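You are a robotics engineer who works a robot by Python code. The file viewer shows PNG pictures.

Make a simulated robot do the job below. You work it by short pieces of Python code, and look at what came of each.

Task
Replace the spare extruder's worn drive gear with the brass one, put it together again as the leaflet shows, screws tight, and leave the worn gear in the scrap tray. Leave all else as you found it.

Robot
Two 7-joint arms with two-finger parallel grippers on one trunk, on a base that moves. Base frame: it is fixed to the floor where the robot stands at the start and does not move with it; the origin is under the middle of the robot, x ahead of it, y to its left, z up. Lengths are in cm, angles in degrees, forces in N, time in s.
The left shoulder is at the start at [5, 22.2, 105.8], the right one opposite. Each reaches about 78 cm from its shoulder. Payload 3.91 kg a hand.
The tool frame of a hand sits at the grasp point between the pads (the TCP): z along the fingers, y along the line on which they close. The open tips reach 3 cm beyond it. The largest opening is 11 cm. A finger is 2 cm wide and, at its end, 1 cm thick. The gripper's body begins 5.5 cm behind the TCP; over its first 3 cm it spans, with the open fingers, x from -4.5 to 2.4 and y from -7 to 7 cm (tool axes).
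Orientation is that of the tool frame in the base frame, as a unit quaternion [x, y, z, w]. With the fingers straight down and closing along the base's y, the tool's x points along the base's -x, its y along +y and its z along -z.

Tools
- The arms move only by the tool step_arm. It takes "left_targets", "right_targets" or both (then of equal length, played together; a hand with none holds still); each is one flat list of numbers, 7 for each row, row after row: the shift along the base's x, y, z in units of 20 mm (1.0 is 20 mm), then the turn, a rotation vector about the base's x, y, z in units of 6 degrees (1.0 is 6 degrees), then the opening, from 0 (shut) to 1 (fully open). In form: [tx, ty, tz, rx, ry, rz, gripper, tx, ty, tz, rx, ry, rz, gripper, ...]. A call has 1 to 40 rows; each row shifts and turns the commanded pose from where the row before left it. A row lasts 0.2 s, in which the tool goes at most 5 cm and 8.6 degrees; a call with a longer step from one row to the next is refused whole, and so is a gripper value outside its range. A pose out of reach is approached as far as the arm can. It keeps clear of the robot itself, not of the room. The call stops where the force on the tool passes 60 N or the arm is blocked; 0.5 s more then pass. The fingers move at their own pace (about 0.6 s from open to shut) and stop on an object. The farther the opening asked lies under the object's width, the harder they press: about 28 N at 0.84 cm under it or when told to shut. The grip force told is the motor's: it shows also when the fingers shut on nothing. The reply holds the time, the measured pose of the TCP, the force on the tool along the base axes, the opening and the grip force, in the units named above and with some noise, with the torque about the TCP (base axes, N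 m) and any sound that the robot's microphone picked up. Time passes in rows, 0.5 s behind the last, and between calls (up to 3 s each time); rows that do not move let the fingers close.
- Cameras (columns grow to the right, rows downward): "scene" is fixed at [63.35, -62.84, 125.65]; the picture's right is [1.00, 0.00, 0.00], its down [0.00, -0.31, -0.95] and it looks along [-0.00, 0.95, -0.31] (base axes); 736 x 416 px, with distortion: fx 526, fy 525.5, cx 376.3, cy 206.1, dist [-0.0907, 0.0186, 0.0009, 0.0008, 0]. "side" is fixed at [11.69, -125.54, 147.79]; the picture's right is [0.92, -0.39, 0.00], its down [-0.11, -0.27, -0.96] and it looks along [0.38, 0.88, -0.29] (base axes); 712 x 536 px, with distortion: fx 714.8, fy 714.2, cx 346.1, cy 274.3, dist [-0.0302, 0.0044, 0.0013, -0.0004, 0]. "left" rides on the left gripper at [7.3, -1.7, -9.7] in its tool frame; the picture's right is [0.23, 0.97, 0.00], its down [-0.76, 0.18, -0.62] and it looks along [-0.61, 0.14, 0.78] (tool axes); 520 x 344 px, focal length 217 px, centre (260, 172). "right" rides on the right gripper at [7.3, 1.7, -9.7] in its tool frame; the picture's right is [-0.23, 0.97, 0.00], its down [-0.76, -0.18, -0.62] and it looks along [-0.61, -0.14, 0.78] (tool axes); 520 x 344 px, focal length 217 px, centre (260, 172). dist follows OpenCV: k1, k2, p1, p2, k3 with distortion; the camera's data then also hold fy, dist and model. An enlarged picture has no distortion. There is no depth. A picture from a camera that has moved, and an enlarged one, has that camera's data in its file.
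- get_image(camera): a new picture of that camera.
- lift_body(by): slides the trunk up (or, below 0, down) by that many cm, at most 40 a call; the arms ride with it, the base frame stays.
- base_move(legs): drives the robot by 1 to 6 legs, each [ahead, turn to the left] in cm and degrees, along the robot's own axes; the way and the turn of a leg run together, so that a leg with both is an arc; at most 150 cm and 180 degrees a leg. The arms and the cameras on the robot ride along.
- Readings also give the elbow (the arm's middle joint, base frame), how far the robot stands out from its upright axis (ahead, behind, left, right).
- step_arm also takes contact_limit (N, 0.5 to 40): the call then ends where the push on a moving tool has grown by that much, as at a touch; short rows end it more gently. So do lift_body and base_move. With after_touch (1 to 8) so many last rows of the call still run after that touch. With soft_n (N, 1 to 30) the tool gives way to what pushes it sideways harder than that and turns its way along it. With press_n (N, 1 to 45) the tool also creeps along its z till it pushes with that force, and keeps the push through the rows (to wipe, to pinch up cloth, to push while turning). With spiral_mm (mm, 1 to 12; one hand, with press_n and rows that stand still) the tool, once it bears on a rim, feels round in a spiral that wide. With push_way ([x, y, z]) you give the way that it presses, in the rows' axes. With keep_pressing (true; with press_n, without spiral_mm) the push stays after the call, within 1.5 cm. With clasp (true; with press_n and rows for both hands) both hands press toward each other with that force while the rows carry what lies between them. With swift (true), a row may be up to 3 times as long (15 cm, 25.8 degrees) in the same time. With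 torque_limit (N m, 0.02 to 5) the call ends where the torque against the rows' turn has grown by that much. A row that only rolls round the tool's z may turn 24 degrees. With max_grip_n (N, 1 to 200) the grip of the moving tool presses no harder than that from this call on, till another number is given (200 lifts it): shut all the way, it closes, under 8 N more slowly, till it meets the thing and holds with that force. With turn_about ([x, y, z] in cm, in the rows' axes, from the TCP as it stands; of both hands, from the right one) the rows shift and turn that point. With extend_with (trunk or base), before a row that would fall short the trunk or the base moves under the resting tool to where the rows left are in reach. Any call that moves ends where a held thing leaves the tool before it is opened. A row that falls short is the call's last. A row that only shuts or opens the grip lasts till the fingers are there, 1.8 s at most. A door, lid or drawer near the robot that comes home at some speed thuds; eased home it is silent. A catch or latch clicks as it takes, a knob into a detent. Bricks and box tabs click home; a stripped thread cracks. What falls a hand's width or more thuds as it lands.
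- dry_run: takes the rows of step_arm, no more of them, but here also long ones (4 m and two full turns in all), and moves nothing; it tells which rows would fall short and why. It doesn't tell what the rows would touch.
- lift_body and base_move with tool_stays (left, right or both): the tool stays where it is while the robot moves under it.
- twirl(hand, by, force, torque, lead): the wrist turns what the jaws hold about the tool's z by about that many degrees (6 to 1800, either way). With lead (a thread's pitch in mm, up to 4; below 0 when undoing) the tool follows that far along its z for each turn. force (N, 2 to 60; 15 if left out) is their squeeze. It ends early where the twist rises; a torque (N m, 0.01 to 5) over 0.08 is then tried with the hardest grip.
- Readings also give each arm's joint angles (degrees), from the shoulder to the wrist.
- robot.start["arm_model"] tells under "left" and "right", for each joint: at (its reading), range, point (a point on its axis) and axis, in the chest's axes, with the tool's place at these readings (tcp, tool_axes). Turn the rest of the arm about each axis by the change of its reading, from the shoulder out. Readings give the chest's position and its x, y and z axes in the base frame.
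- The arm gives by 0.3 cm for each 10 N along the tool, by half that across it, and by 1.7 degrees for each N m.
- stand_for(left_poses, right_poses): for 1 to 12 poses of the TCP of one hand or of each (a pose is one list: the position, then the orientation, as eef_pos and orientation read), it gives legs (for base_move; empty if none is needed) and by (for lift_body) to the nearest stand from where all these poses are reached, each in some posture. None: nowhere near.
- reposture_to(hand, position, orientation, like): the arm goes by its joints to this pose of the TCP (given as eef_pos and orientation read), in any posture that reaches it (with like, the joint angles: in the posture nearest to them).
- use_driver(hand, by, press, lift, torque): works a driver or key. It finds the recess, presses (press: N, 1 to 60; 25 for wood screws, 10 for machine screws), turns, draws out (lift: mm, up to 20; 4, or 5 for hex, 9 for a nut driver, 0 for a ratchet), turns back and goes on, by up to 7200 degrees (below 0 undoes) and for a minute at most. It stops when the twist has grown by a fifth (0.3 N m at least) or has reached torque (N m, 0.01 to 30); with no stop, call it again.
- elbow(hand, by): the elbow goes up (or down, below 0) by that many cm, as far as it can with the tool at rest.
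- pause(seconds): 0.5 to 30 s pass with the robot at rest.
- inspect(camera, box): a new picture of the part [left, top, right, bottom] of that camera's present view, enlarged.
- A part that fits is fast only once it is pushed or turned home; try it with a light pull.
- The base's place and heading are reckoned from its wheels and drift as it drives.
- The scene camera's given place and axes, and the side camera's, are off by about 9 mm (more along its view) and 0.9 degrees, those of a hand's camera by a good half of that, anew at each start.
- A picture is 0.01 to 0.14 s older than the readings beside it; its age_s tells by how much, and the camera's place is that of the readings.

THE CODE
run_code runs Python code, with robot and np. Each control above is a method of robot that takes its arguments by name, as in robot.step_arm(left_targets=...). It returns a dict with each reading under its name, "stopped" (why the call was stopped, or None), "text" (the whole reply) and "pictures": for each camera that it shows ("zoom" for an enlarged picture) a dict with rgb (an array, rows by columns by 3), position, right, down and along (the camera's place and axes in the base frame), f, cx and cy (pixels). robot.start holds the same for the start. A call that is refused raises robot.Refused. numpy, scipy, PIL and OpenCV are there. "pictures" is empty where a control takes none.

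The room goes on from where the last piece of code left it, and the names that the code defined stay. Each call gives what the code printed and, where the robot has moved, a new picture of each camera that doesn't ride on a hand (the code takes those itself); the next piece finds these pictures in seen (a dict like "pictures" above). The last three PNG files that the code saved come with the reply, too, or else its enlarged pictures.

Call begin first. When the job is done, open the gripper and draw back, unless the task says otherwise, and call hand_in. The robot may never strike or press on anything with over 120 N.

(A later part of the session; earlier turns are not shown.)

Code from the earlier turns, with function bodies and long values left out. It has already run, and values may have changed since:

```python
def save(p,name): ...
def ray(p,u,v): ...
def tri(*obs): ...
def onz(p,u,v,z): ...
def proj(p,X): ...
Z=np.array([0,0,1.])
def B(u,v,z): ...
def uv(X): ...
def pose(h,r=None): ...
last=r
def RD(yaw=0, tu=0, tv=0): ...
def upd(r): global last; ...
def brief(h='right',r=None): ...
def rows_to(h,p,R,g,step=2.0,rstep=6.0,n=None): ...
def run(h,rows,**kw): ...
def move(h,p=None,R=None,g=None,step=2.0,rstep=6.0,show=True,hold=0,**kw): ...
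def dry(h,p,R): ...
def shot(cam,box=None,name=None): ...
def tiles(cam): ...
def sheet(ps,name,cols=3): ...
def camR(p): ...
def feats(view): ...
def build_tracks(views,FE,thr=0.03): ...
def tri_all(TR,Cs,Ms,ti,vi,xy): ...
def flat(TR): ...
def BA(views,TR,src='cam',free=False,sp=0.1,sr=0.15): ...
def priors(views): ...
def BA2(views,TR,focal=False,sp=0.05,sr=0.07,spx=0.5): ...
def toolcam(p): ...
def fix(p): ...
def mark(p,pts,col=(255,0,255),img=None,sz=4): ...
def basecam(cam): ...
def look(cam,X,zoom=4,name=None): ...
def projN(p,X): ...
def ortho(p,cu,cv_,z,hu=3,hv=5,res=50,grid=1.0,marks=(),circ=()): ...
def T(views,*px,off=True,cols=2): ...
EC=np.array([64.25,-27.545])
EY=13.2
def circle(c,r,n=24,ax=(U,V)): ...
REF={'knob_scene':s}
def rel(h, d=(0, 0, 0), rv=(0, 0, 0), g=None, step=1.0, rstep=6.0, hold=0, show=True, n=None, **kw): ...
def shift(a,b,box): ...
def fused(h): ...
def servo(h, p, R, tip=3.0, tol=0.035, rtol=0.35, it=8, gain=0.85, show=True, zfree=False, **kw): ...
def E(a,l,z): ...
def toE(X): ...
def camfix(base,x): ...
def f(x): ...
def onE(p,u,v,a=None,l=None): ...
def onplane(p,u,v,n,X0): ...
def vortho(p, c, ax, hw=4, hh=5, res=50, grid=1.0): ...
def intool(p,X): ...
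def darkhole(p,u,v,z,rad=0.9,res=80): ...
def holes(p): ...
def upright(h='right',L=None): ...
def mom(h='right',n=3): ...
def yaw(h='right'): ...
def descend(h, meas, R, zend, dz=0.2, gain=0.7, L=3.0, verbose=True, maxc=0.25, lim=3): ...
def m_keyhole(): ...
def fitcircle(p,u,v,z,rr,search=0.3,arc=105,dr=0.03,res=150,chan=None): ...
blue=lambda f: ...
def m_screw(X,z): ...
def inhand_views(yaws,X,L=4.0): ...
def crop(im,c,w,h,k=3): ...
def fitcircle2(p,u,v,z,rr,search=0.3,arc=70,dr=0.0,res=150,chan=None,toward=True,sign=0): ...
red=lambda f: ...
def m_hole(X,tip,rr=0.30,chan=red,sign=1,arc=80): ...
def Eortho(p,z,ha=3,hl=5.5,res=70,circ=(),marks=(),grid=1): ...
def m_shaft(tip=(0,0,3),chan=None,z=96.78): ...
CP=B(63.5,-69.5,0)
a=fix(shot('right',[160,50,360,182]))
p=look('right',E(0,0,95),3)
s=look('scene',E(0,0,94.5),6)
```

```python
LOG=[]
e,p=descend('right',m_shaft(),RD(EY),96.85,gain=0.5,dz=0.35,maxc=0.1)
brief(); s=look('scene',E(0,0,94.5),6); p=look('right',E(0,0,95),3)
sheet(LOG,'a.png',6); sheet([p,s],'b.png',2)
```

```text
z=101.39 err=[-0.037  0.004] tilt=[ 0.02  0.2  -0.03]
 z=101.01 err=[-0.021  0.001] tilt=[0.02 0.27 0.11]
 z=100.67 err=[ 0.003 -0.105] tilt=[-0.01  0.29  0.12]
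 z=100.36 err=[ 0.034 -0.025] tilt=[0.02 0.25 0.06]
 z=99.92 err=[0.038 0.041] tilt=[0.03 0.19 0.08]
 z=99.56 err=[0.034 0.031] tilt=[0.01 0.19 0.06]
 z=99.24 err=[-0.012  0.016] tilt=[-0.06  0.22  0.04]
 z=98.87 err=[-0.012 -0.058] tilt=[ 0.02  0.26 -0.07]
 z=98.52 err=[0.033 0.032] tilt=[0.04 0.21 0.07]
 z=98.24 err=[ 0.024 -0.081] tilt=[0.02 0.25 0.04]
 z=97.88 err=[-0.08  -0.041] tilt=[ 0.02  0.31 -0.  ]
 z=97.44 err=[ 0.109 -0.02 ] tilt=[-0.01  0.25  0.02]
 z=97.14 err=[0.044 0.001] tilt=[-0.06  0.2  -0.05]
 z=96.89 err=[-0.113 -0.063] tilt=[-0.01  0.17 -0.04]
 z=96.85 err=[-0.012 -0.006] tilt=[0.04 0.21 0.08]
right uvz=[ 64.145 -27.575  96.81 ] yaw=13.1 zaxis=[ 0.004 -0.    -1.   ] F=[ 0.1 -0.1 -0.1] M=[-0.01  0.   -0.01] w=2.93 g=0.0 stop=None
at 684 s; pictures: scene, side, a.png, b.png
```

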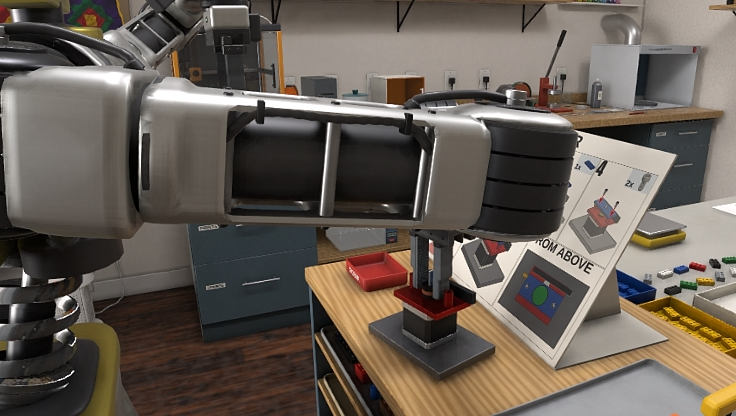

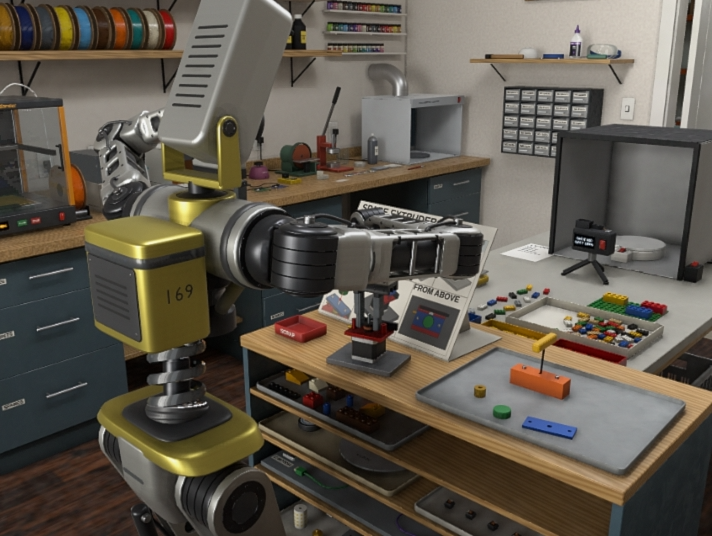

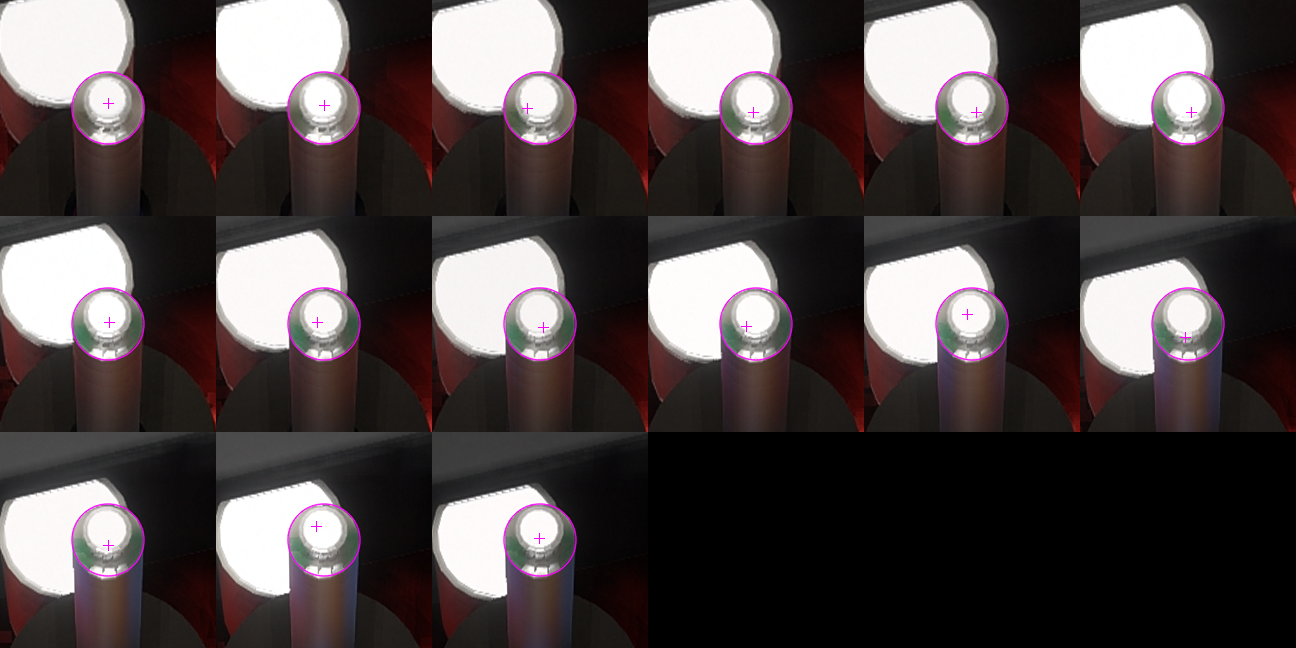

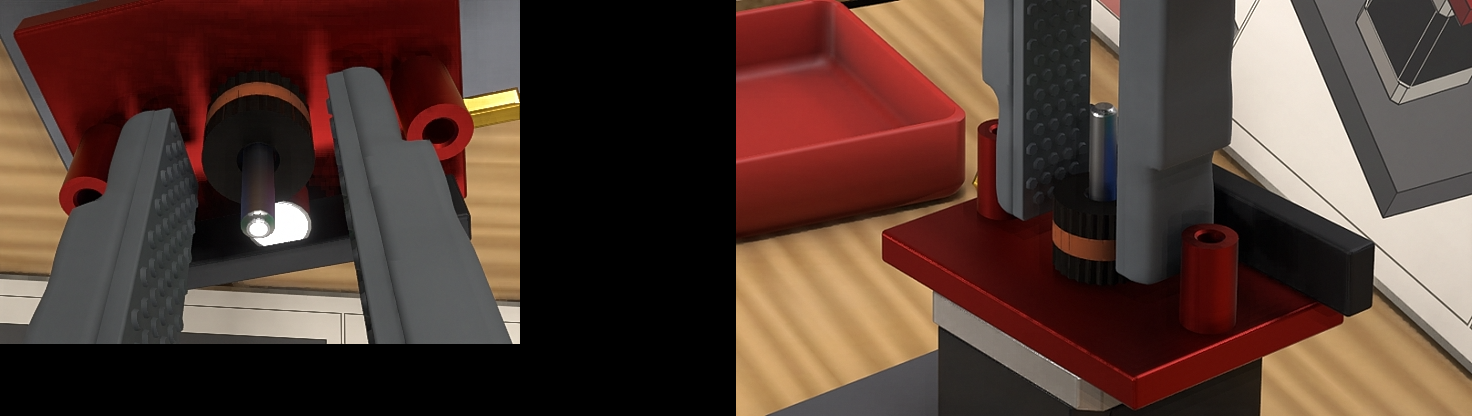

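```python
rel('right',g=0.0,hold=3)
REF['gear_hand']=fix(shot('right',[195,95,325,181])); S0=look('scene',B(*EC,92),3)
for i in range(6):
    rel('right',(0,0,0.15),hold=2,contact_limit=12)
    if last['stopped'] or abs(last['right_force'][2])>12 or last['right_eef_pos'][2]>97.3: break
s=look('scene',E(0,0,94.5),6); p=fix(shot('right',[195,95,325,181]))
S1=look('scene',B(*EC,92),3); print(shift(S0,S1,(190,240,330,330)),shift(S0,S1,(450,300,570,400)))
sheet([REF['gear_hand'],p,s],'a.png',2)
```

```text
right uvz=[ 64.154 -27.579  96.8  ] yaw=13.5 zaxis=[ 0.006 -0.002 -1.   ] F=[-0.2 -0.1 -0.3] M=[-0.01 -0.02 -0.01] w=2.11 g=28.1 stop=None 
right uvz=[ 64.156 -27.472  97.02 ] yaw=13.5 zaxis=[ 0.006 -0.002 -1.   ] F=[ 0.3  0.  -0.4] M=[-0.01 -0.02 -0.01] w=2.11 g=28.3 stop=None 
right uvz=[ 64.087 -27.507  97.03 ] yaw=13.5 zaxis=[ 0.004 -0.002 -1.   ] F=[ 0.   1.1 -0.9] M=[ 0.02 -0.01  0.  ] w=2.11 g=27.8 stop=None 
right uvz=[ 64.184 -27.56   97.18 ] yaw=13.5 zaxis=[ 0.006 -0.002 -1.   ] F=[ 0.4  0.8 -0.7] M=[0.   0.   0.01] w=2.11 g=28.0 stop=None 
right uvz=[ 64.197 -27.554  97.32 ] yaw=13.5 zaxis=[ 0.006 -0.002 -1.   ] F=[-0.1 -0.1 -0.3] M=[-0.02  0.01 -0.01] w=2.11 g=27.8 stop=None 
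[-0.011 -0.007  0.997] [ 0.003 -0.001  0.999]
at 688 s; pictures: scene, side, a.png
```

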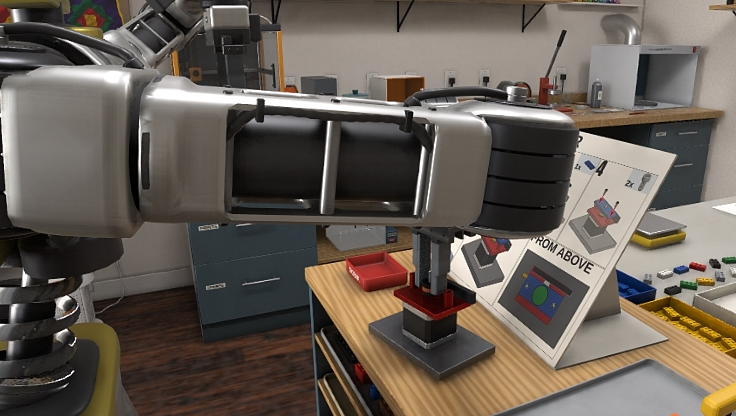

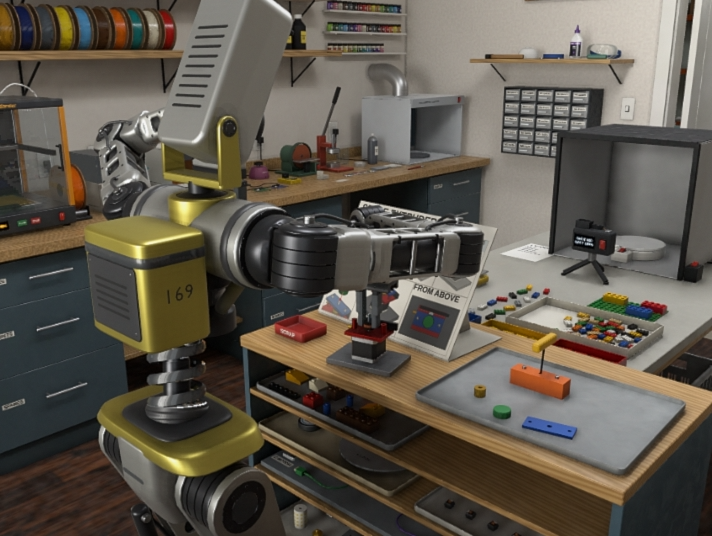

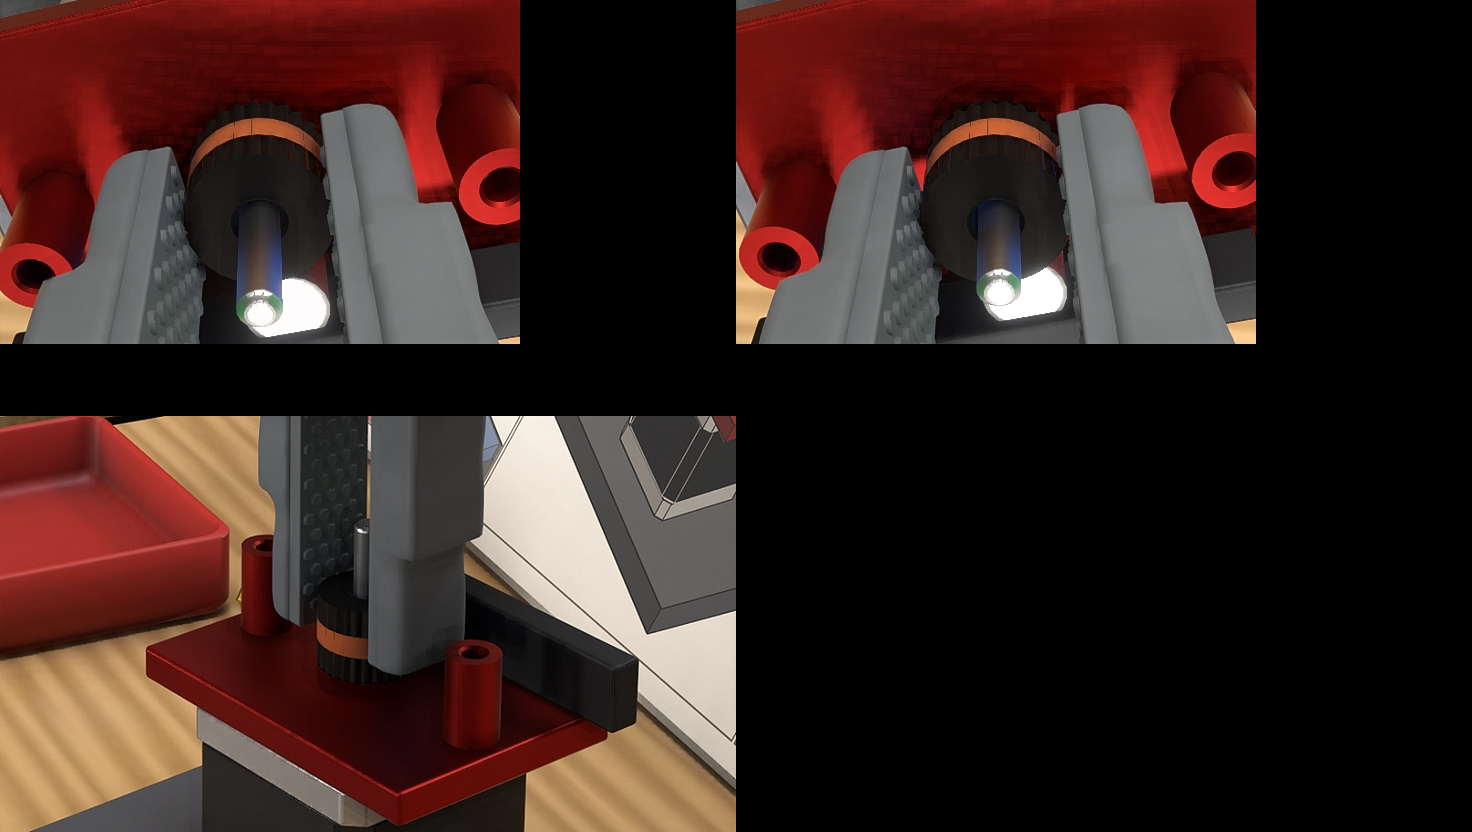

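```python
rel('right',(0,0,3.6),step=0.25,contact_limit=6)
rel('right',(0,0,2.5),step=0.8,contact_limit=6)
s=look('scene',E(0,0,95),6); REF['bare_scene']=s
move('left',B(40,2,122),None,show=True)
print(dry('right',B(62,-15,103),RD(0,10,-5)))
move('right',B(62,-15,103),RD(0,10,-5),hold=1)
a=fix(shot('right'))
sheet([s,a,ortho(a,66,-7,88.3,9,10,22,grid=2)],'a.png',2)
```

```text
right uvz=[ 64.229 -27.557 100.91 ] yaw=13.5 zaxis=[ 0.006 -0.002 -1.   ] F=[ 0.2 -0.7 -0.1] M=[0.03 0.02 0.01] w=2.11 g=27.7 stop=None 
right uvz=[ 64.13  -27.635 103.47 ] yaw=13.5 zaxis=[ 0.006 -0.002 -1.   ] F=[-0.3  0.1 -0.1] M=[-0.03  0.01 -0.02] w=2.11 g=27.5 stop=None 
left uvz=[ 40.584   0.839 121.84 ] yaw=-0.7 zaxis=[-0.    -0.002 -1.   ] F=[-0.   1.  -0.6] M=[ 0.02  0.   -0.02] w=10.98 g=0.1 stop=None ['left hand out of reach, approached as far as the arm can: row 6 (row 6: joint 1, 6 at its end (1 is at the shoulder); short by 1.3 cm and 0.0 degrees)']
every row is in reach
right uvz=[ 61.998 -14.845 103.02 ] yaw=0.1 zaxis=[ 0.09   0.178 -0.98 ] F=[ 0.7 -1.2 -0.8] M=[-0.01  0.02  0.01] w=2.11 g=28.2 stop=None
at 697 s; pictures: scene, side, a.png
```

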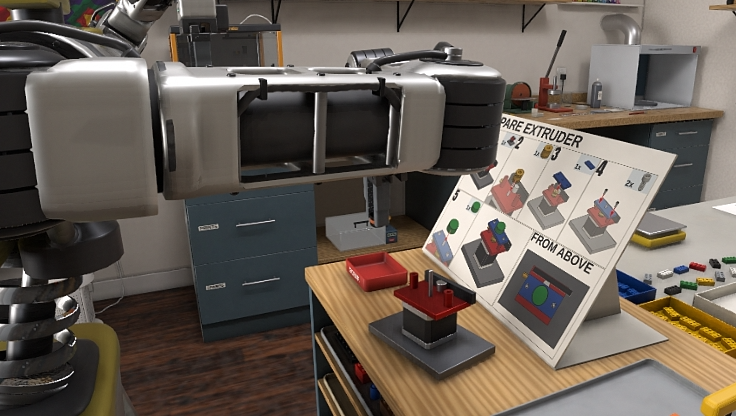

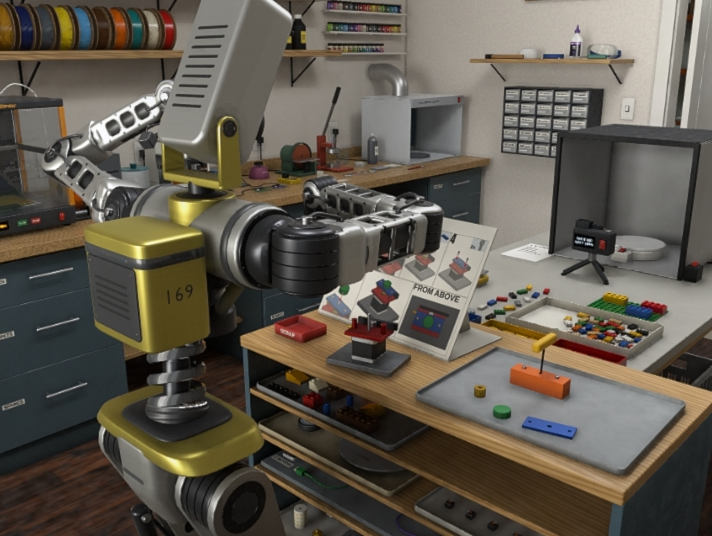

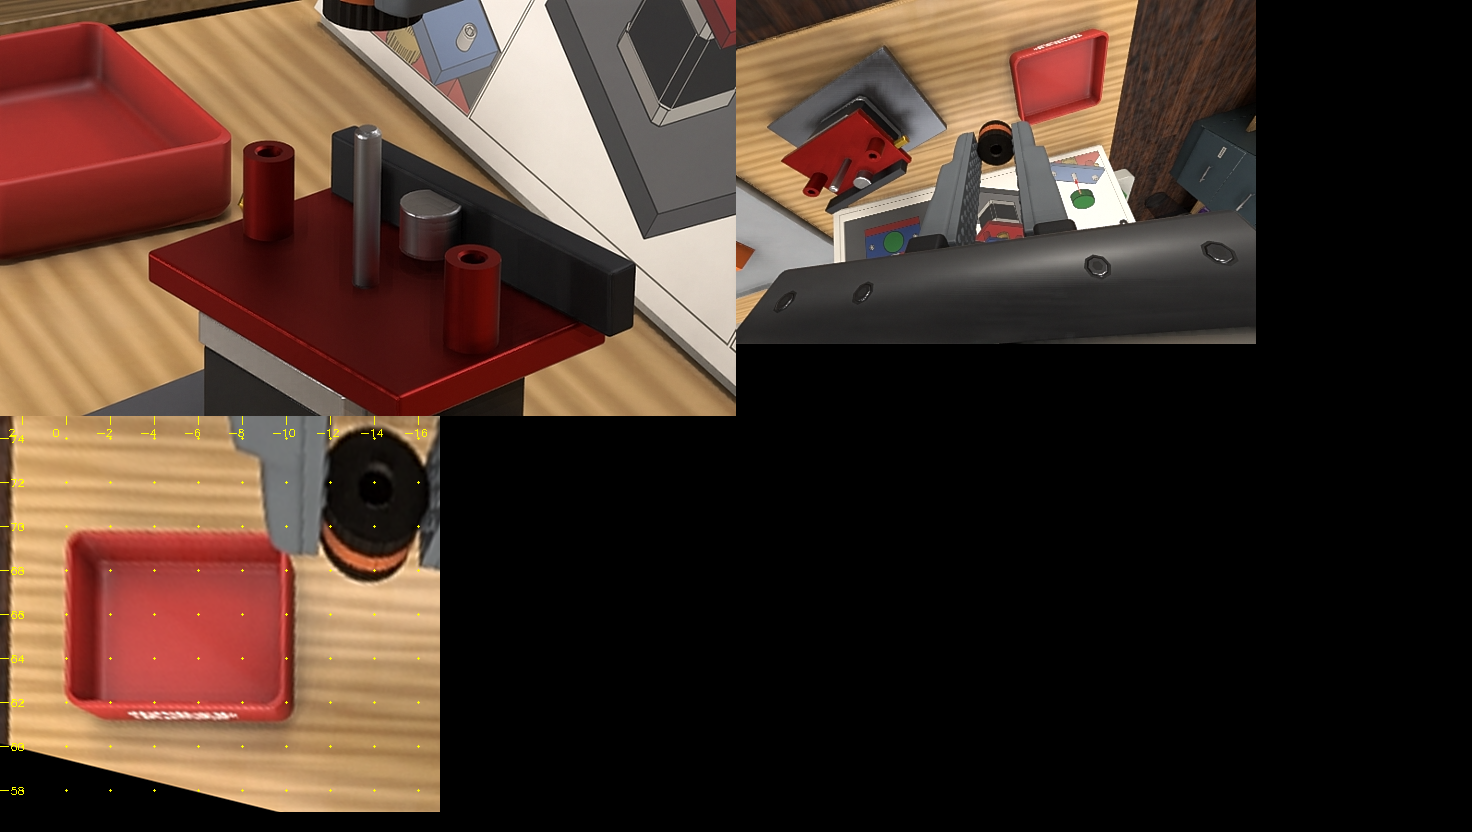

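```python
for tu,tv in[(0,0),(6,-6),(10,-10),(14,-12)]:
    R=RD(0,tu,tv); tip=B(65.3,-5.8,86.3); print(tu,tv,dry('right',tip-R.apply([0,0,3.4]),R))
R=RD(0,10,-10); tip=B(65.3,-5.8,86.3); zt_=R.apply([0,0,1])
move('right',tip-zt_*3.4+Z*10,R); print(last['right_elbow'],uv(last['right_elbow']))
move('right',tip-zt_*3.4+Z*3.5,R,step=1,contact_limit=5); print(uv(last['right_elbow']),last['right_joint angles'])
a=fix(shot('right',[130,60,390,232])); s=look('scene',tip+Z*3,4)
sheet([a,s],'a.png',2)
```

```text
0 0 right hand would fall short: row 7, 8, 9, 10 (row 7: joint 2 at its end (1 is at the shoulder); short by 1.4 cm and 1.0 degrees; no clear posture reaches the last pose from here; it does with the tool turned by [28.0, -11.0, 0.0] degrees about the base axes; with extend_with the robot looks for a place from which the rows are in reach)
6 -6 right hand would fall short: row 8, 9, 10 (row 8: joint 2 at its end (1 is at the shoulder); short by 0.6 cm and 0.0 degrees; no clear posture reaches the last pose from here; it does with the tool turned by [14.0, -6.0, 0.0] degrees about the base axes; with extend_with the robot looks for a place from which the rows are in reach)
10 -10 right hand would fall short: row 10 (row 10: joint 2 at its end (1 is at the shoulder); short by 1.3 cm and 0.0 degrees; the last pose is in reach with the trunk moved by -10.0 cm; with extend_with the robot looks for a place from which the rows are in reach)
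14 -12 every row is in reach
right uvz=[64.877 -6.681 99.68 ] yaw=-0.1 zaxis=[ 0.17   0.171 -0.97 ] F=[0.3 0.4 0. ] M=[-0.04  0.01  0.  ] w=2.11 g=27.5 stop=None 
[62.1, -14.01, 118.21] [ 51.689 -37.161 118.21 ]
right uvz=[65.022 -6.775 98.07 ] yaw=-0.5 zaxis=[ 0.173  0.17  -0.97 ] F=[ 0.6 -0.7 -0.6] M=[-0.02  0.04  0.02] w=2.11 g=28.3 stop=None ['right hand out of reach, approached as far as the arm can: row 2 (row 2: joint 2 at its end (1 is at the shoulder); short by 0.5 cm and 0.0 degrees)']
[ 51.601 -36.678 117.47 ] [81.5, -23.5, -87.9, 51.0, -106.5, 77.2, -104.1]
at 699 s; pictures: scene, side, a.png
```

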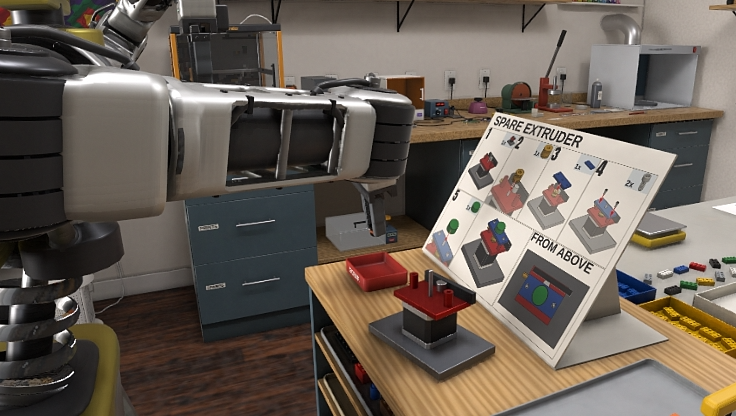

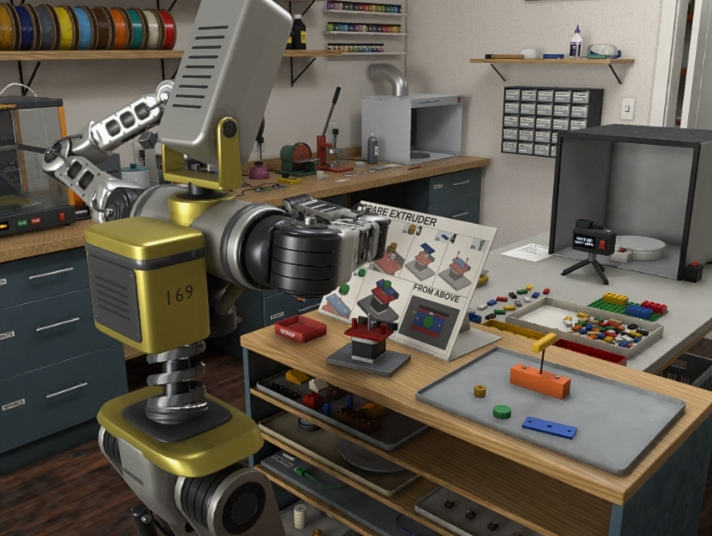

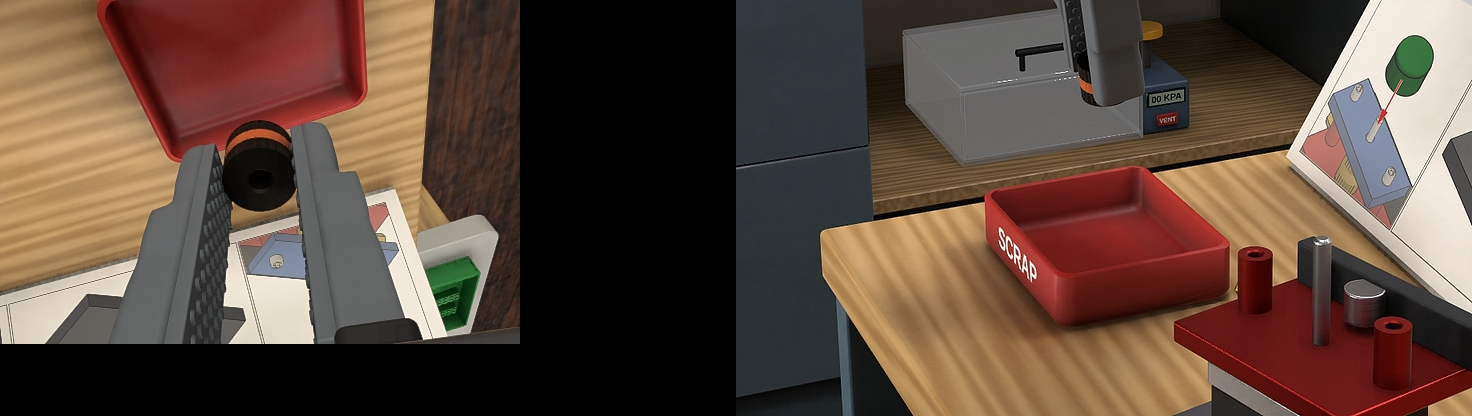

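```python
tip=B(65.6,-5.6,86.3)
for tu,tv in[(16,-8),(18,-6),(18,-10),(20,-8),(22,-8)]:
    R=RD(0,tu,tv); d=dry('right',tip-R.apply([0,0,3.4]),R); print(tu,tv,d[:100])
R=RD(0,19,-8); zt_=R.apply([0,0,1])
move('right',tip-zt_*3.4+Z*8,R,rstep=3)
move('right',tip-zt_*3.4+Z*3.2,R,step=1,contact_limit=5); print(uv(last['right_elbow']),last['right_joint angles'])
a=fix(shot('right',[130,60,390,232])); s=look('scene',tip+Z*3,4)
sheet([a,s],'a.png',2)
```

```text
16 -8 every row is in reach
18 -6 every row is in reach
18 -10 every row is in reach
20 -8 every row is in reach
22 -8 every row is in reach
right uvz=[64.863 -6.664 97.66 ] yaw=-0.1 zaxis=[ 0.136  0.323 -0.937] F=[-0.2 -0.2 -0.5] M=[0.   0.   0.01] w=2.11 g=28.0 stop=None 
right uvz=[65.083 -6.605 92.62 ] yaw=-0.1 zaxis=[ 0.138  0.32  -0.937] F=[-0.6  0.4 -0.7] M=[0.01 0.02 0.03] w=2.11 g=28.3 stop=None 
[ 51.823 -39.662 113.09 ] [73.4, -18.2, -89.4, 54.2, -108.4, 65.1, -105.8]
at 703 s; pictures: scene, side, a.png
```

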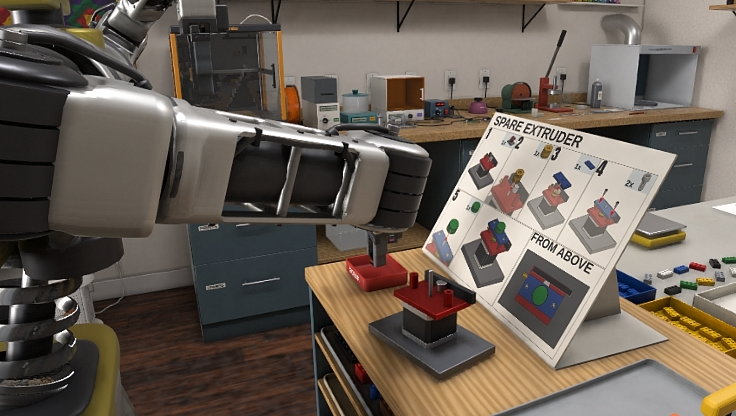

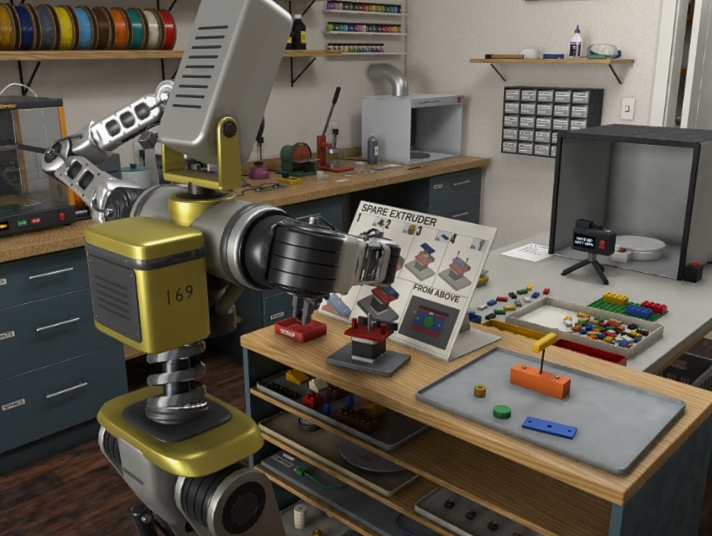

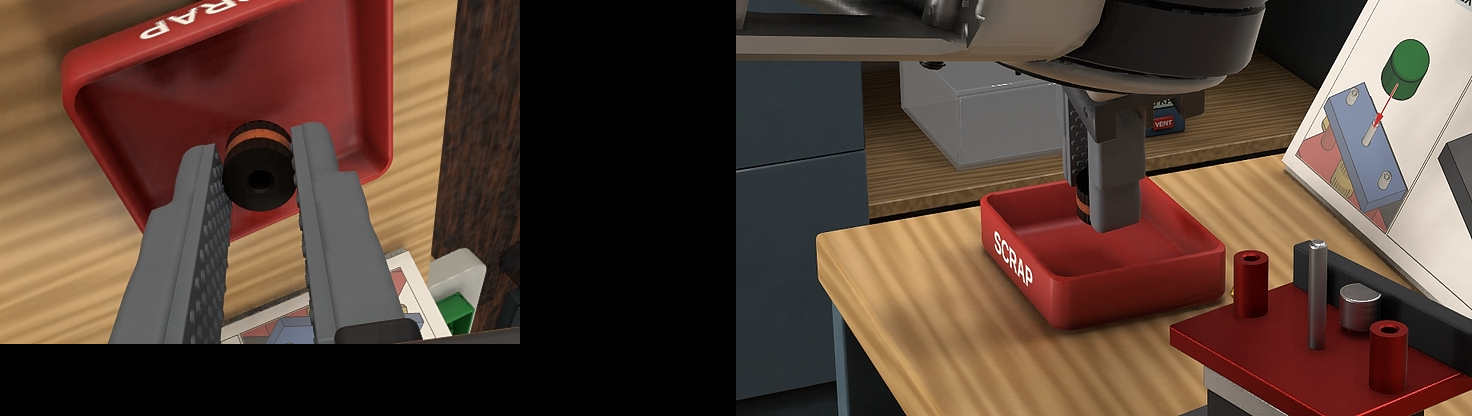

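```python
rel('right',(0,0,-1.8),step=0.4,contact_limit=3)
if not last['stopped']: rel('right',(0,0,-1.6),step=0.1,contact_limit=2.5)
z_=last['right_eef_pos'][2]
if z_<90.4:
    rel('right',(0,0,0.1),show=False)
    rel('right',g=0.30,hold=3)
    rel('right',uv(-zt_*6),step=1,contact_limit=5)
a=fix(shot('right',[130,40,390,212])); s=look('scene',tip+Z*3,4)
sheet([a,s],'a.png',2)
```

```text
right uvz=[65.18  -6.657 90.8  ] yaw=-0.1 zaxis=[ 0.138  0.32  -0.937] F=[ 0.4  0.4 -1. ] M=[ 0.01 -0.02  0.03] w=2.11 g=28.4 stop=None 
right uvz=[65.151 -6.623 90.16 ] yaw=-0.1 zaxis=[ 0.138  0.32  -0.937] F=[-1.   0.2 -0.3] M=[ 0.02 -0.02  0.03] w=2.11 g=27.5 stop=stopped in row 8 (right hand): the force on the tool changed by as much as was asked; the commanded pose now lies on the row's line, as far along as the tool got ["stopped in row 8 (right hand): the force on the tool changed by as much as was asked; the commanded pose now lies on the row's line, as far along as the tool got"]
right uvz=[65.203 -6.656 90.24 ] yaw=-0.1 zaxis=[ 0.138  0.32  -0.937] F=[ 0.2  0.1 -0.1] M=[-0.01 -0.01  0.01] w=3.29 g=0.1 stop=None 
right uvz=[64.201 -8.555 96.16 ] yaw=-0.1 zaxis=[ 0.138  0.32  -0.937] F=[-0.9  0.3 -0.6] M=[ 0.04 -0.01  0.02] w=3.29 g=0.1 stop=None
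at 711 s; pictures: scene, side, a.png
```

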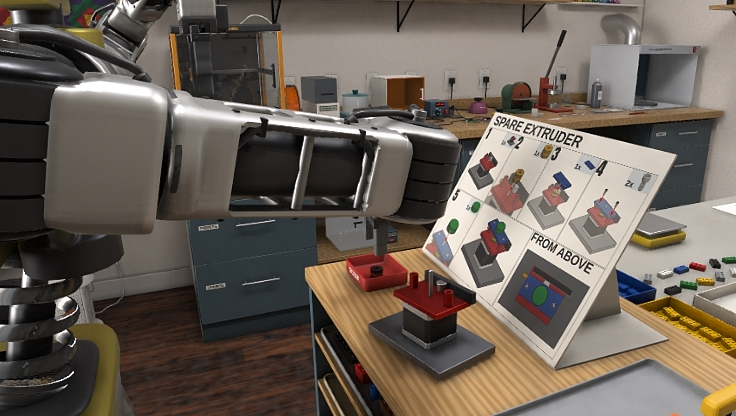

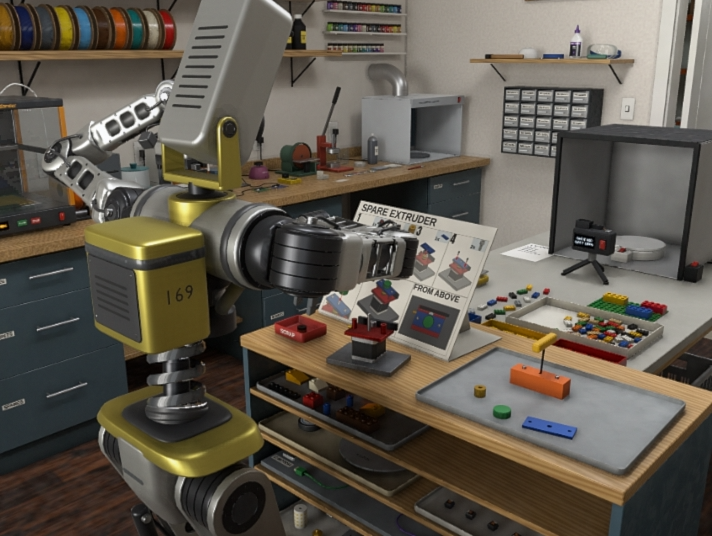

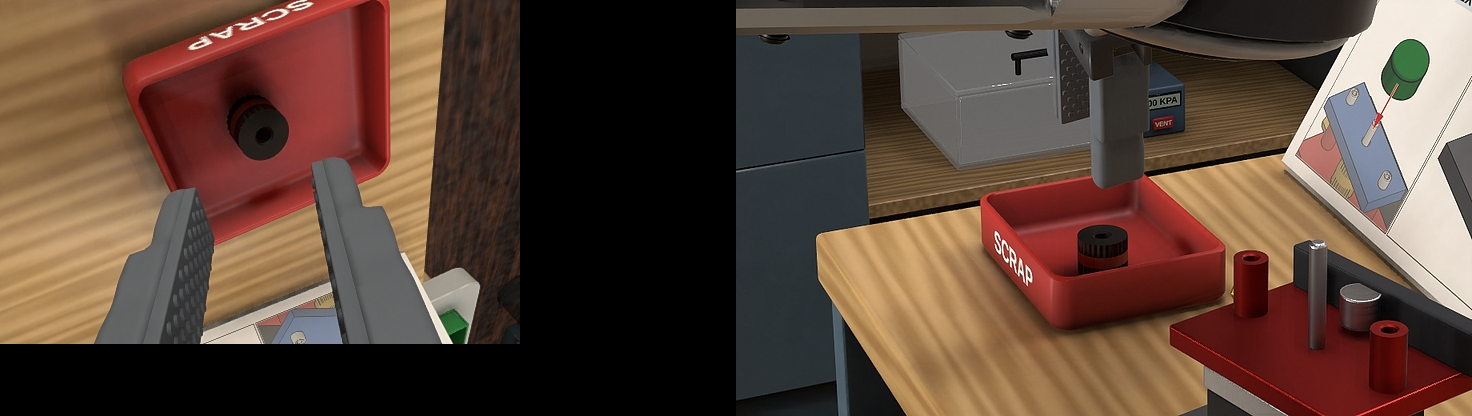

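```python
move('right',B(62,-13,105),RD(0,10,-5),show=False)
move('right',B(64,-28,106),RD(EY),show=False)
BG=B(66.05,-53.8,88.0)
l1=shot('scene',[470,130,580,215])
move('right',BG+Z*16,RD(EY),g=0.33,show=False)
move('right',BG+Z*6,RD(EY),step=1.5,hold=1); print(last['right_joint angles'])
p=look('right',BG,5); s=look('side',BG,6)
def m_gear(z=88.0):
    def f():
        p=look('right',BG,5); c,r_,sc_=fitcircle(p,*uv(BG)[:2],z,1.06,dr=0.05,search=0.4,chan=blue,res=100)
        tp=p['tcp2']+p['R2'].apply([0,0,3])
        LOG.append(ortho(p,*c,z,1.5,1.5,72,grid=0,circ=[(*c,r_)],marks=[uv(tp)[:2],c])); print('   ',c,r_)
        return B(*c,z)-tp,p
    return f
LOG=[]; m_gear()()
sheet([l1,p,crop(s['rgb'],(356,268),200,130),LOG[0]],'a.png',2)
```

```text
right uvz=[ 65.854 -53.928  93.89 ] yaw=12.9 zaxis=[-0.004  0.004 -1.   ] F=[-0.5  0.9 -0.1] M=[-0.02  0.01  0.04] w=3.59 g=0.1 stop=None 
[75.2, 52.0, -85.5, 97.2, -99.7, 84.0, -148.4]
    [ 66.165 -53.625] 1.09
at 719 s; pictures: scene, side, a.png
```

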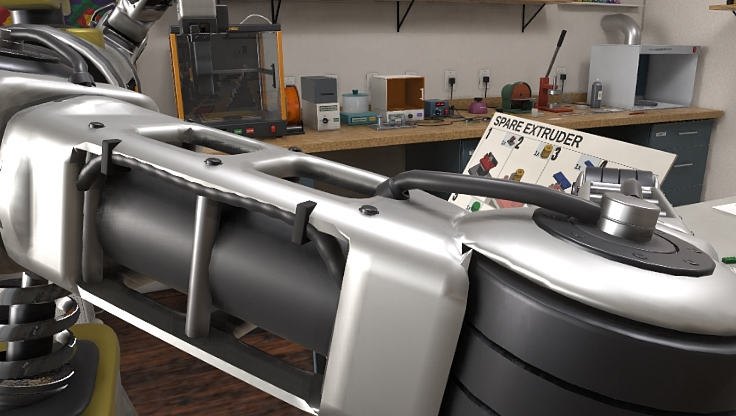

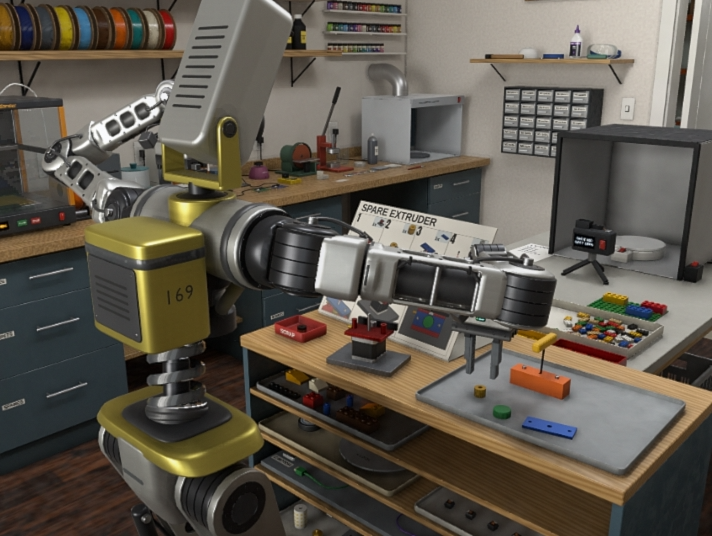

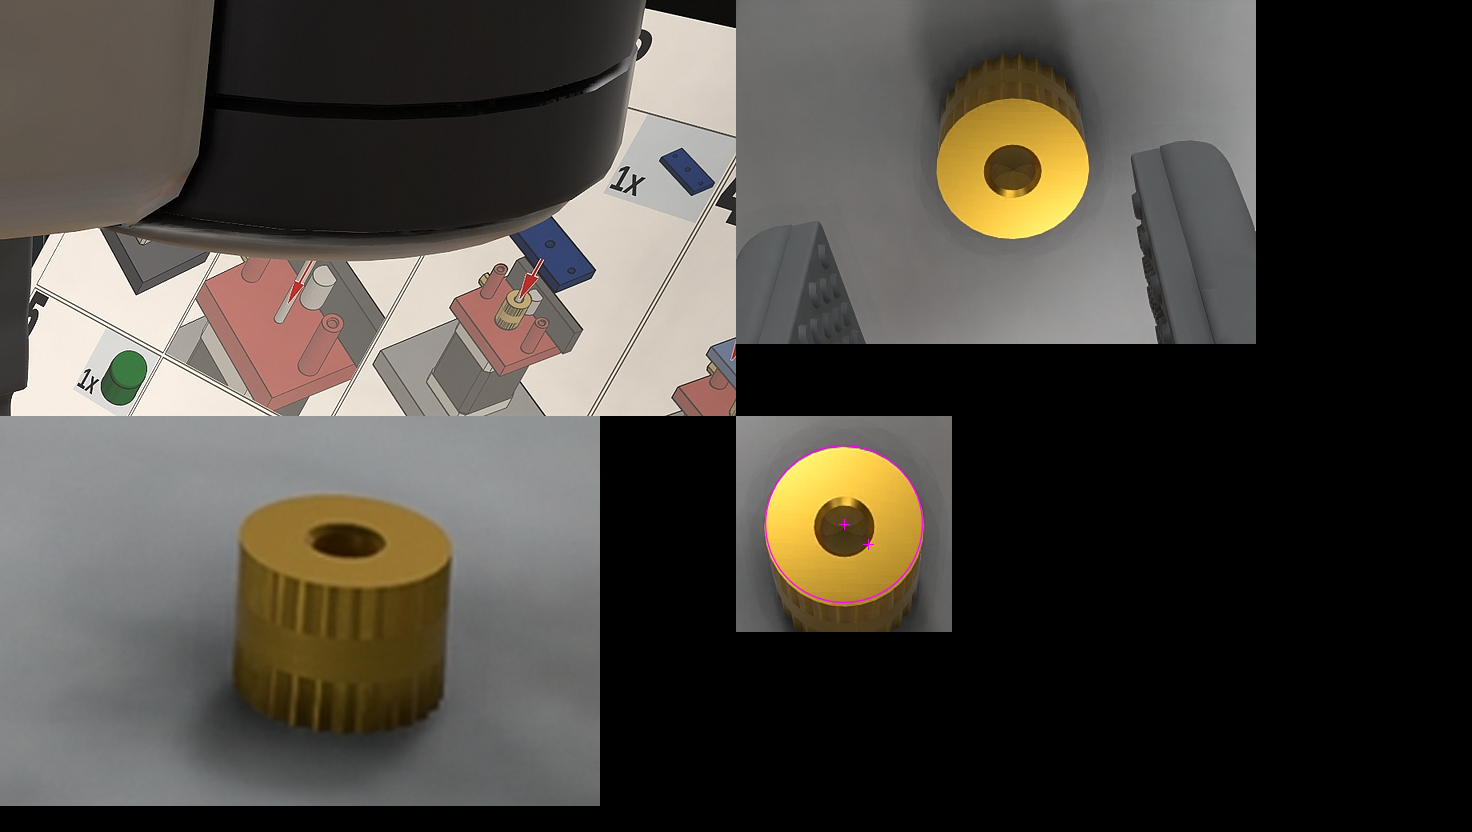

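```python
BG=B(66.15,-53.63,87.93)
move('right',BG+Z*5.5,RD(-15),hold=1,g=0.29,show=False)
LOG=[]
e,p=descend('right',m_gear(87.93),RD(-15),89.85,gain=0.5,dz=0.35,maxc=0.15)
rel('right',g=0.0,hold=3)
p0=fix(shot('right',[195,95,325,181]))
rel('right',(0,0,4),step=0.8,contact_limit=6)
p1=fix(shot('right',[195,95,325,181]))
sheet(LOG,'a.png',6); sheet([REF['gear_hand'],p0,p1],'b.png',3)
```

```text
[ 66.205 -53.665] 1.1
 z=93.60 err=[-0.122 -0.109] tilt=[ 0.23  0.27 -0.14]
    [ 66.185 -53.67 ] 1.09
 z=93.23 err=[-0.044 -0.008] tilt=[ 0.16  0.23 -0.23]
    [ 66.225 -53.685] 1.09
 z=92.74 err=[ 0.081 -0.064] tilt=[ 0.18  0.18 -0.2 ]
    [ 66.245 -53.625] 1.09
 z=92.49 err=[ 0.035 -0.068] tilt=[ 0.16  0.47 -0.26]
    [ 66.205 -53.705] 1.1
 z=92.11 err=[-0.06  -0.011] tilt=[-0.06 -0.13 -0.16]
    [ 66.225 -53.785] 1.1
 z=91.79 err=[-0.012  0.049] tilt=[-0.04 -0.13 -0.2 ]
    [ 66.245 -53.725] 1.09
 z=91.47 err=[-0.026 -0.04 ] tilt=[-0.07 -0.15 -0.24]
    [ 66.205 -53.705] 1.09
 z=91.07 err=[-0.006  0.073] tilt=[-0.04 -0.08 -0.21]
    [ 66.225 -53.805] 1.1
 z=90.76 err=[ 0.045 -0.022] tilt=[-0.01 -0.12 -0.17]
    [ 66.285 -53.665] 1.09
 z=90.40 err=[ 0.012 -0.079] tilt=[-0.08 -0.13 -0.19]
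    [ 66.225 -53.73 ] 1.09
 z=89.94 err=[-0.028 -0.033] tilt=[-0.05 -0.19 -0.2 ]
    [ 66.205 -53.72 ] 1.09
 z=89.92 err=[-0.025  0.073] tilt=[-0.03 -0.11 -0.2 ]
    [ 66.285 -53.765] 1.1
 z=89.92 err=[ 0.159 -0.028] tilt=[-0.04 -0.12 -0.16]
    [ 66.285 -53.865] 1.09
 z=89.84 err=[-0.027 -0.055] tilt=[-0.02 -0.18 -0.15]
right uvz=[ 66.407 -53.826  89.81 ] yaw=-14.9 zaxis=[ 0.  0. -1.] F=[ 0.2 -0.5  1.4] M=[-0.05 -0.06  0.04] w=1.95 g=28.5 stop=None 
right uvz=[ 66.232 -53.6    93.79 ] yaw=-14.9 zaxis=[-0.002  0.001 -1.   ] F=[-0.1 -0.2 -1.5] M=[-0.03  0.01 -0.02] w=1.95 g=27.8 stop=None
at 733 s; pictures: scene, side, a.png, b.png
```

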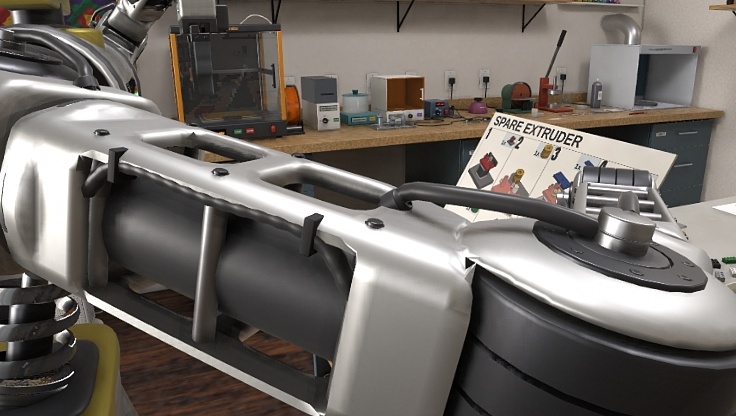

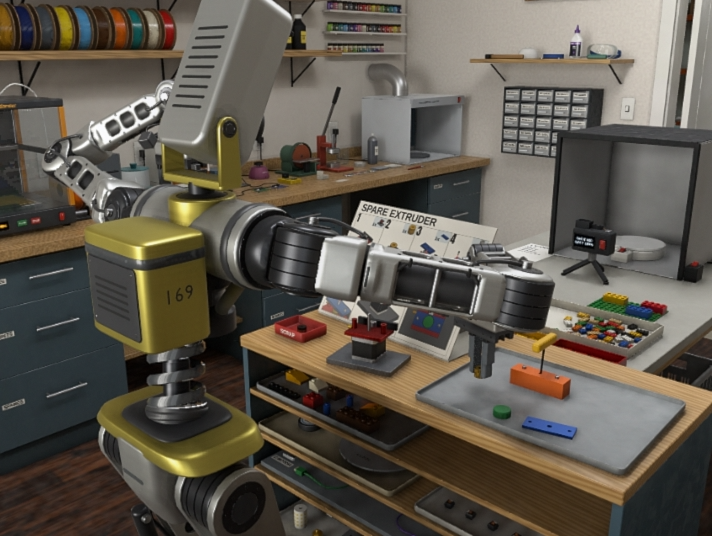

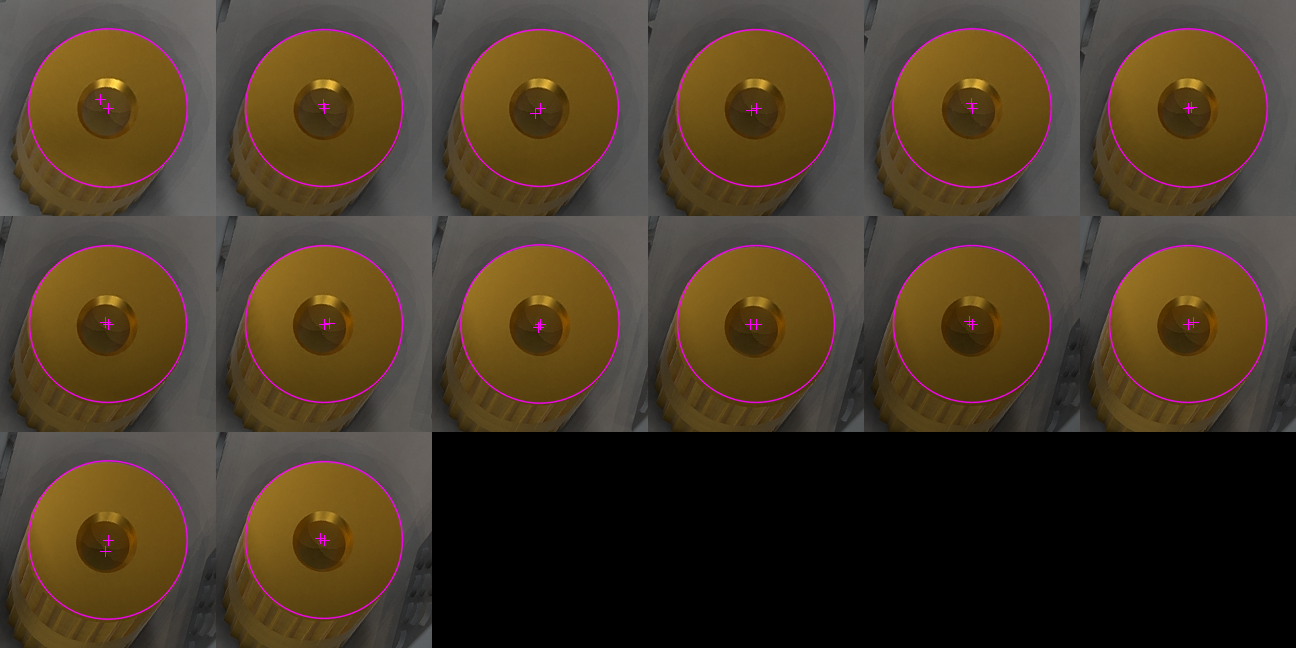

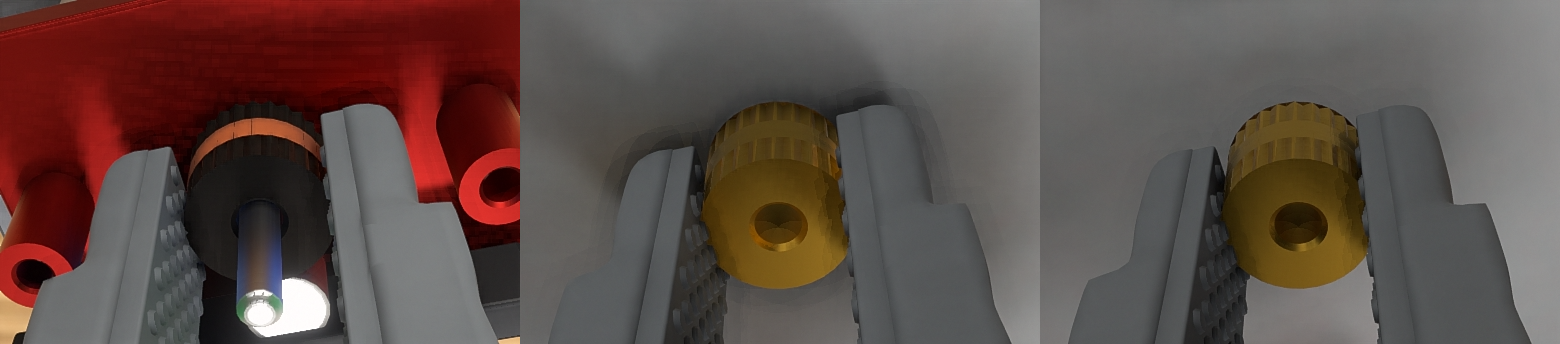

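```python
move('right',B(64,-50,104),RD(-15),show=False)
move('right',E(0,0,104),RD(-15),show=False)
TV=inhand_views([-23,13,67],E(0,0,102.5))
ims=[crop(mark(s,[s['hand'][0]+s['hand'][1].apply([0,0,z]) for z in(2,3,4)],sz=2),proj(s,s['hand'][0]-Z*2.8),170,170) for s in TV]
sheet(ims,'a.png',3); brief()
```

```text
right uvz=[ 64.078 -27.656 102.5  ] yaw=67.0 zaxis=[-0.002 -0.001 -1.   ] F=[ 0.2 -0.2 -0.8] M=[0.01 0.01 0.01] w=1.94 g=27.8 stop=None
at 742 s; pictures: scene, side, a.png
```

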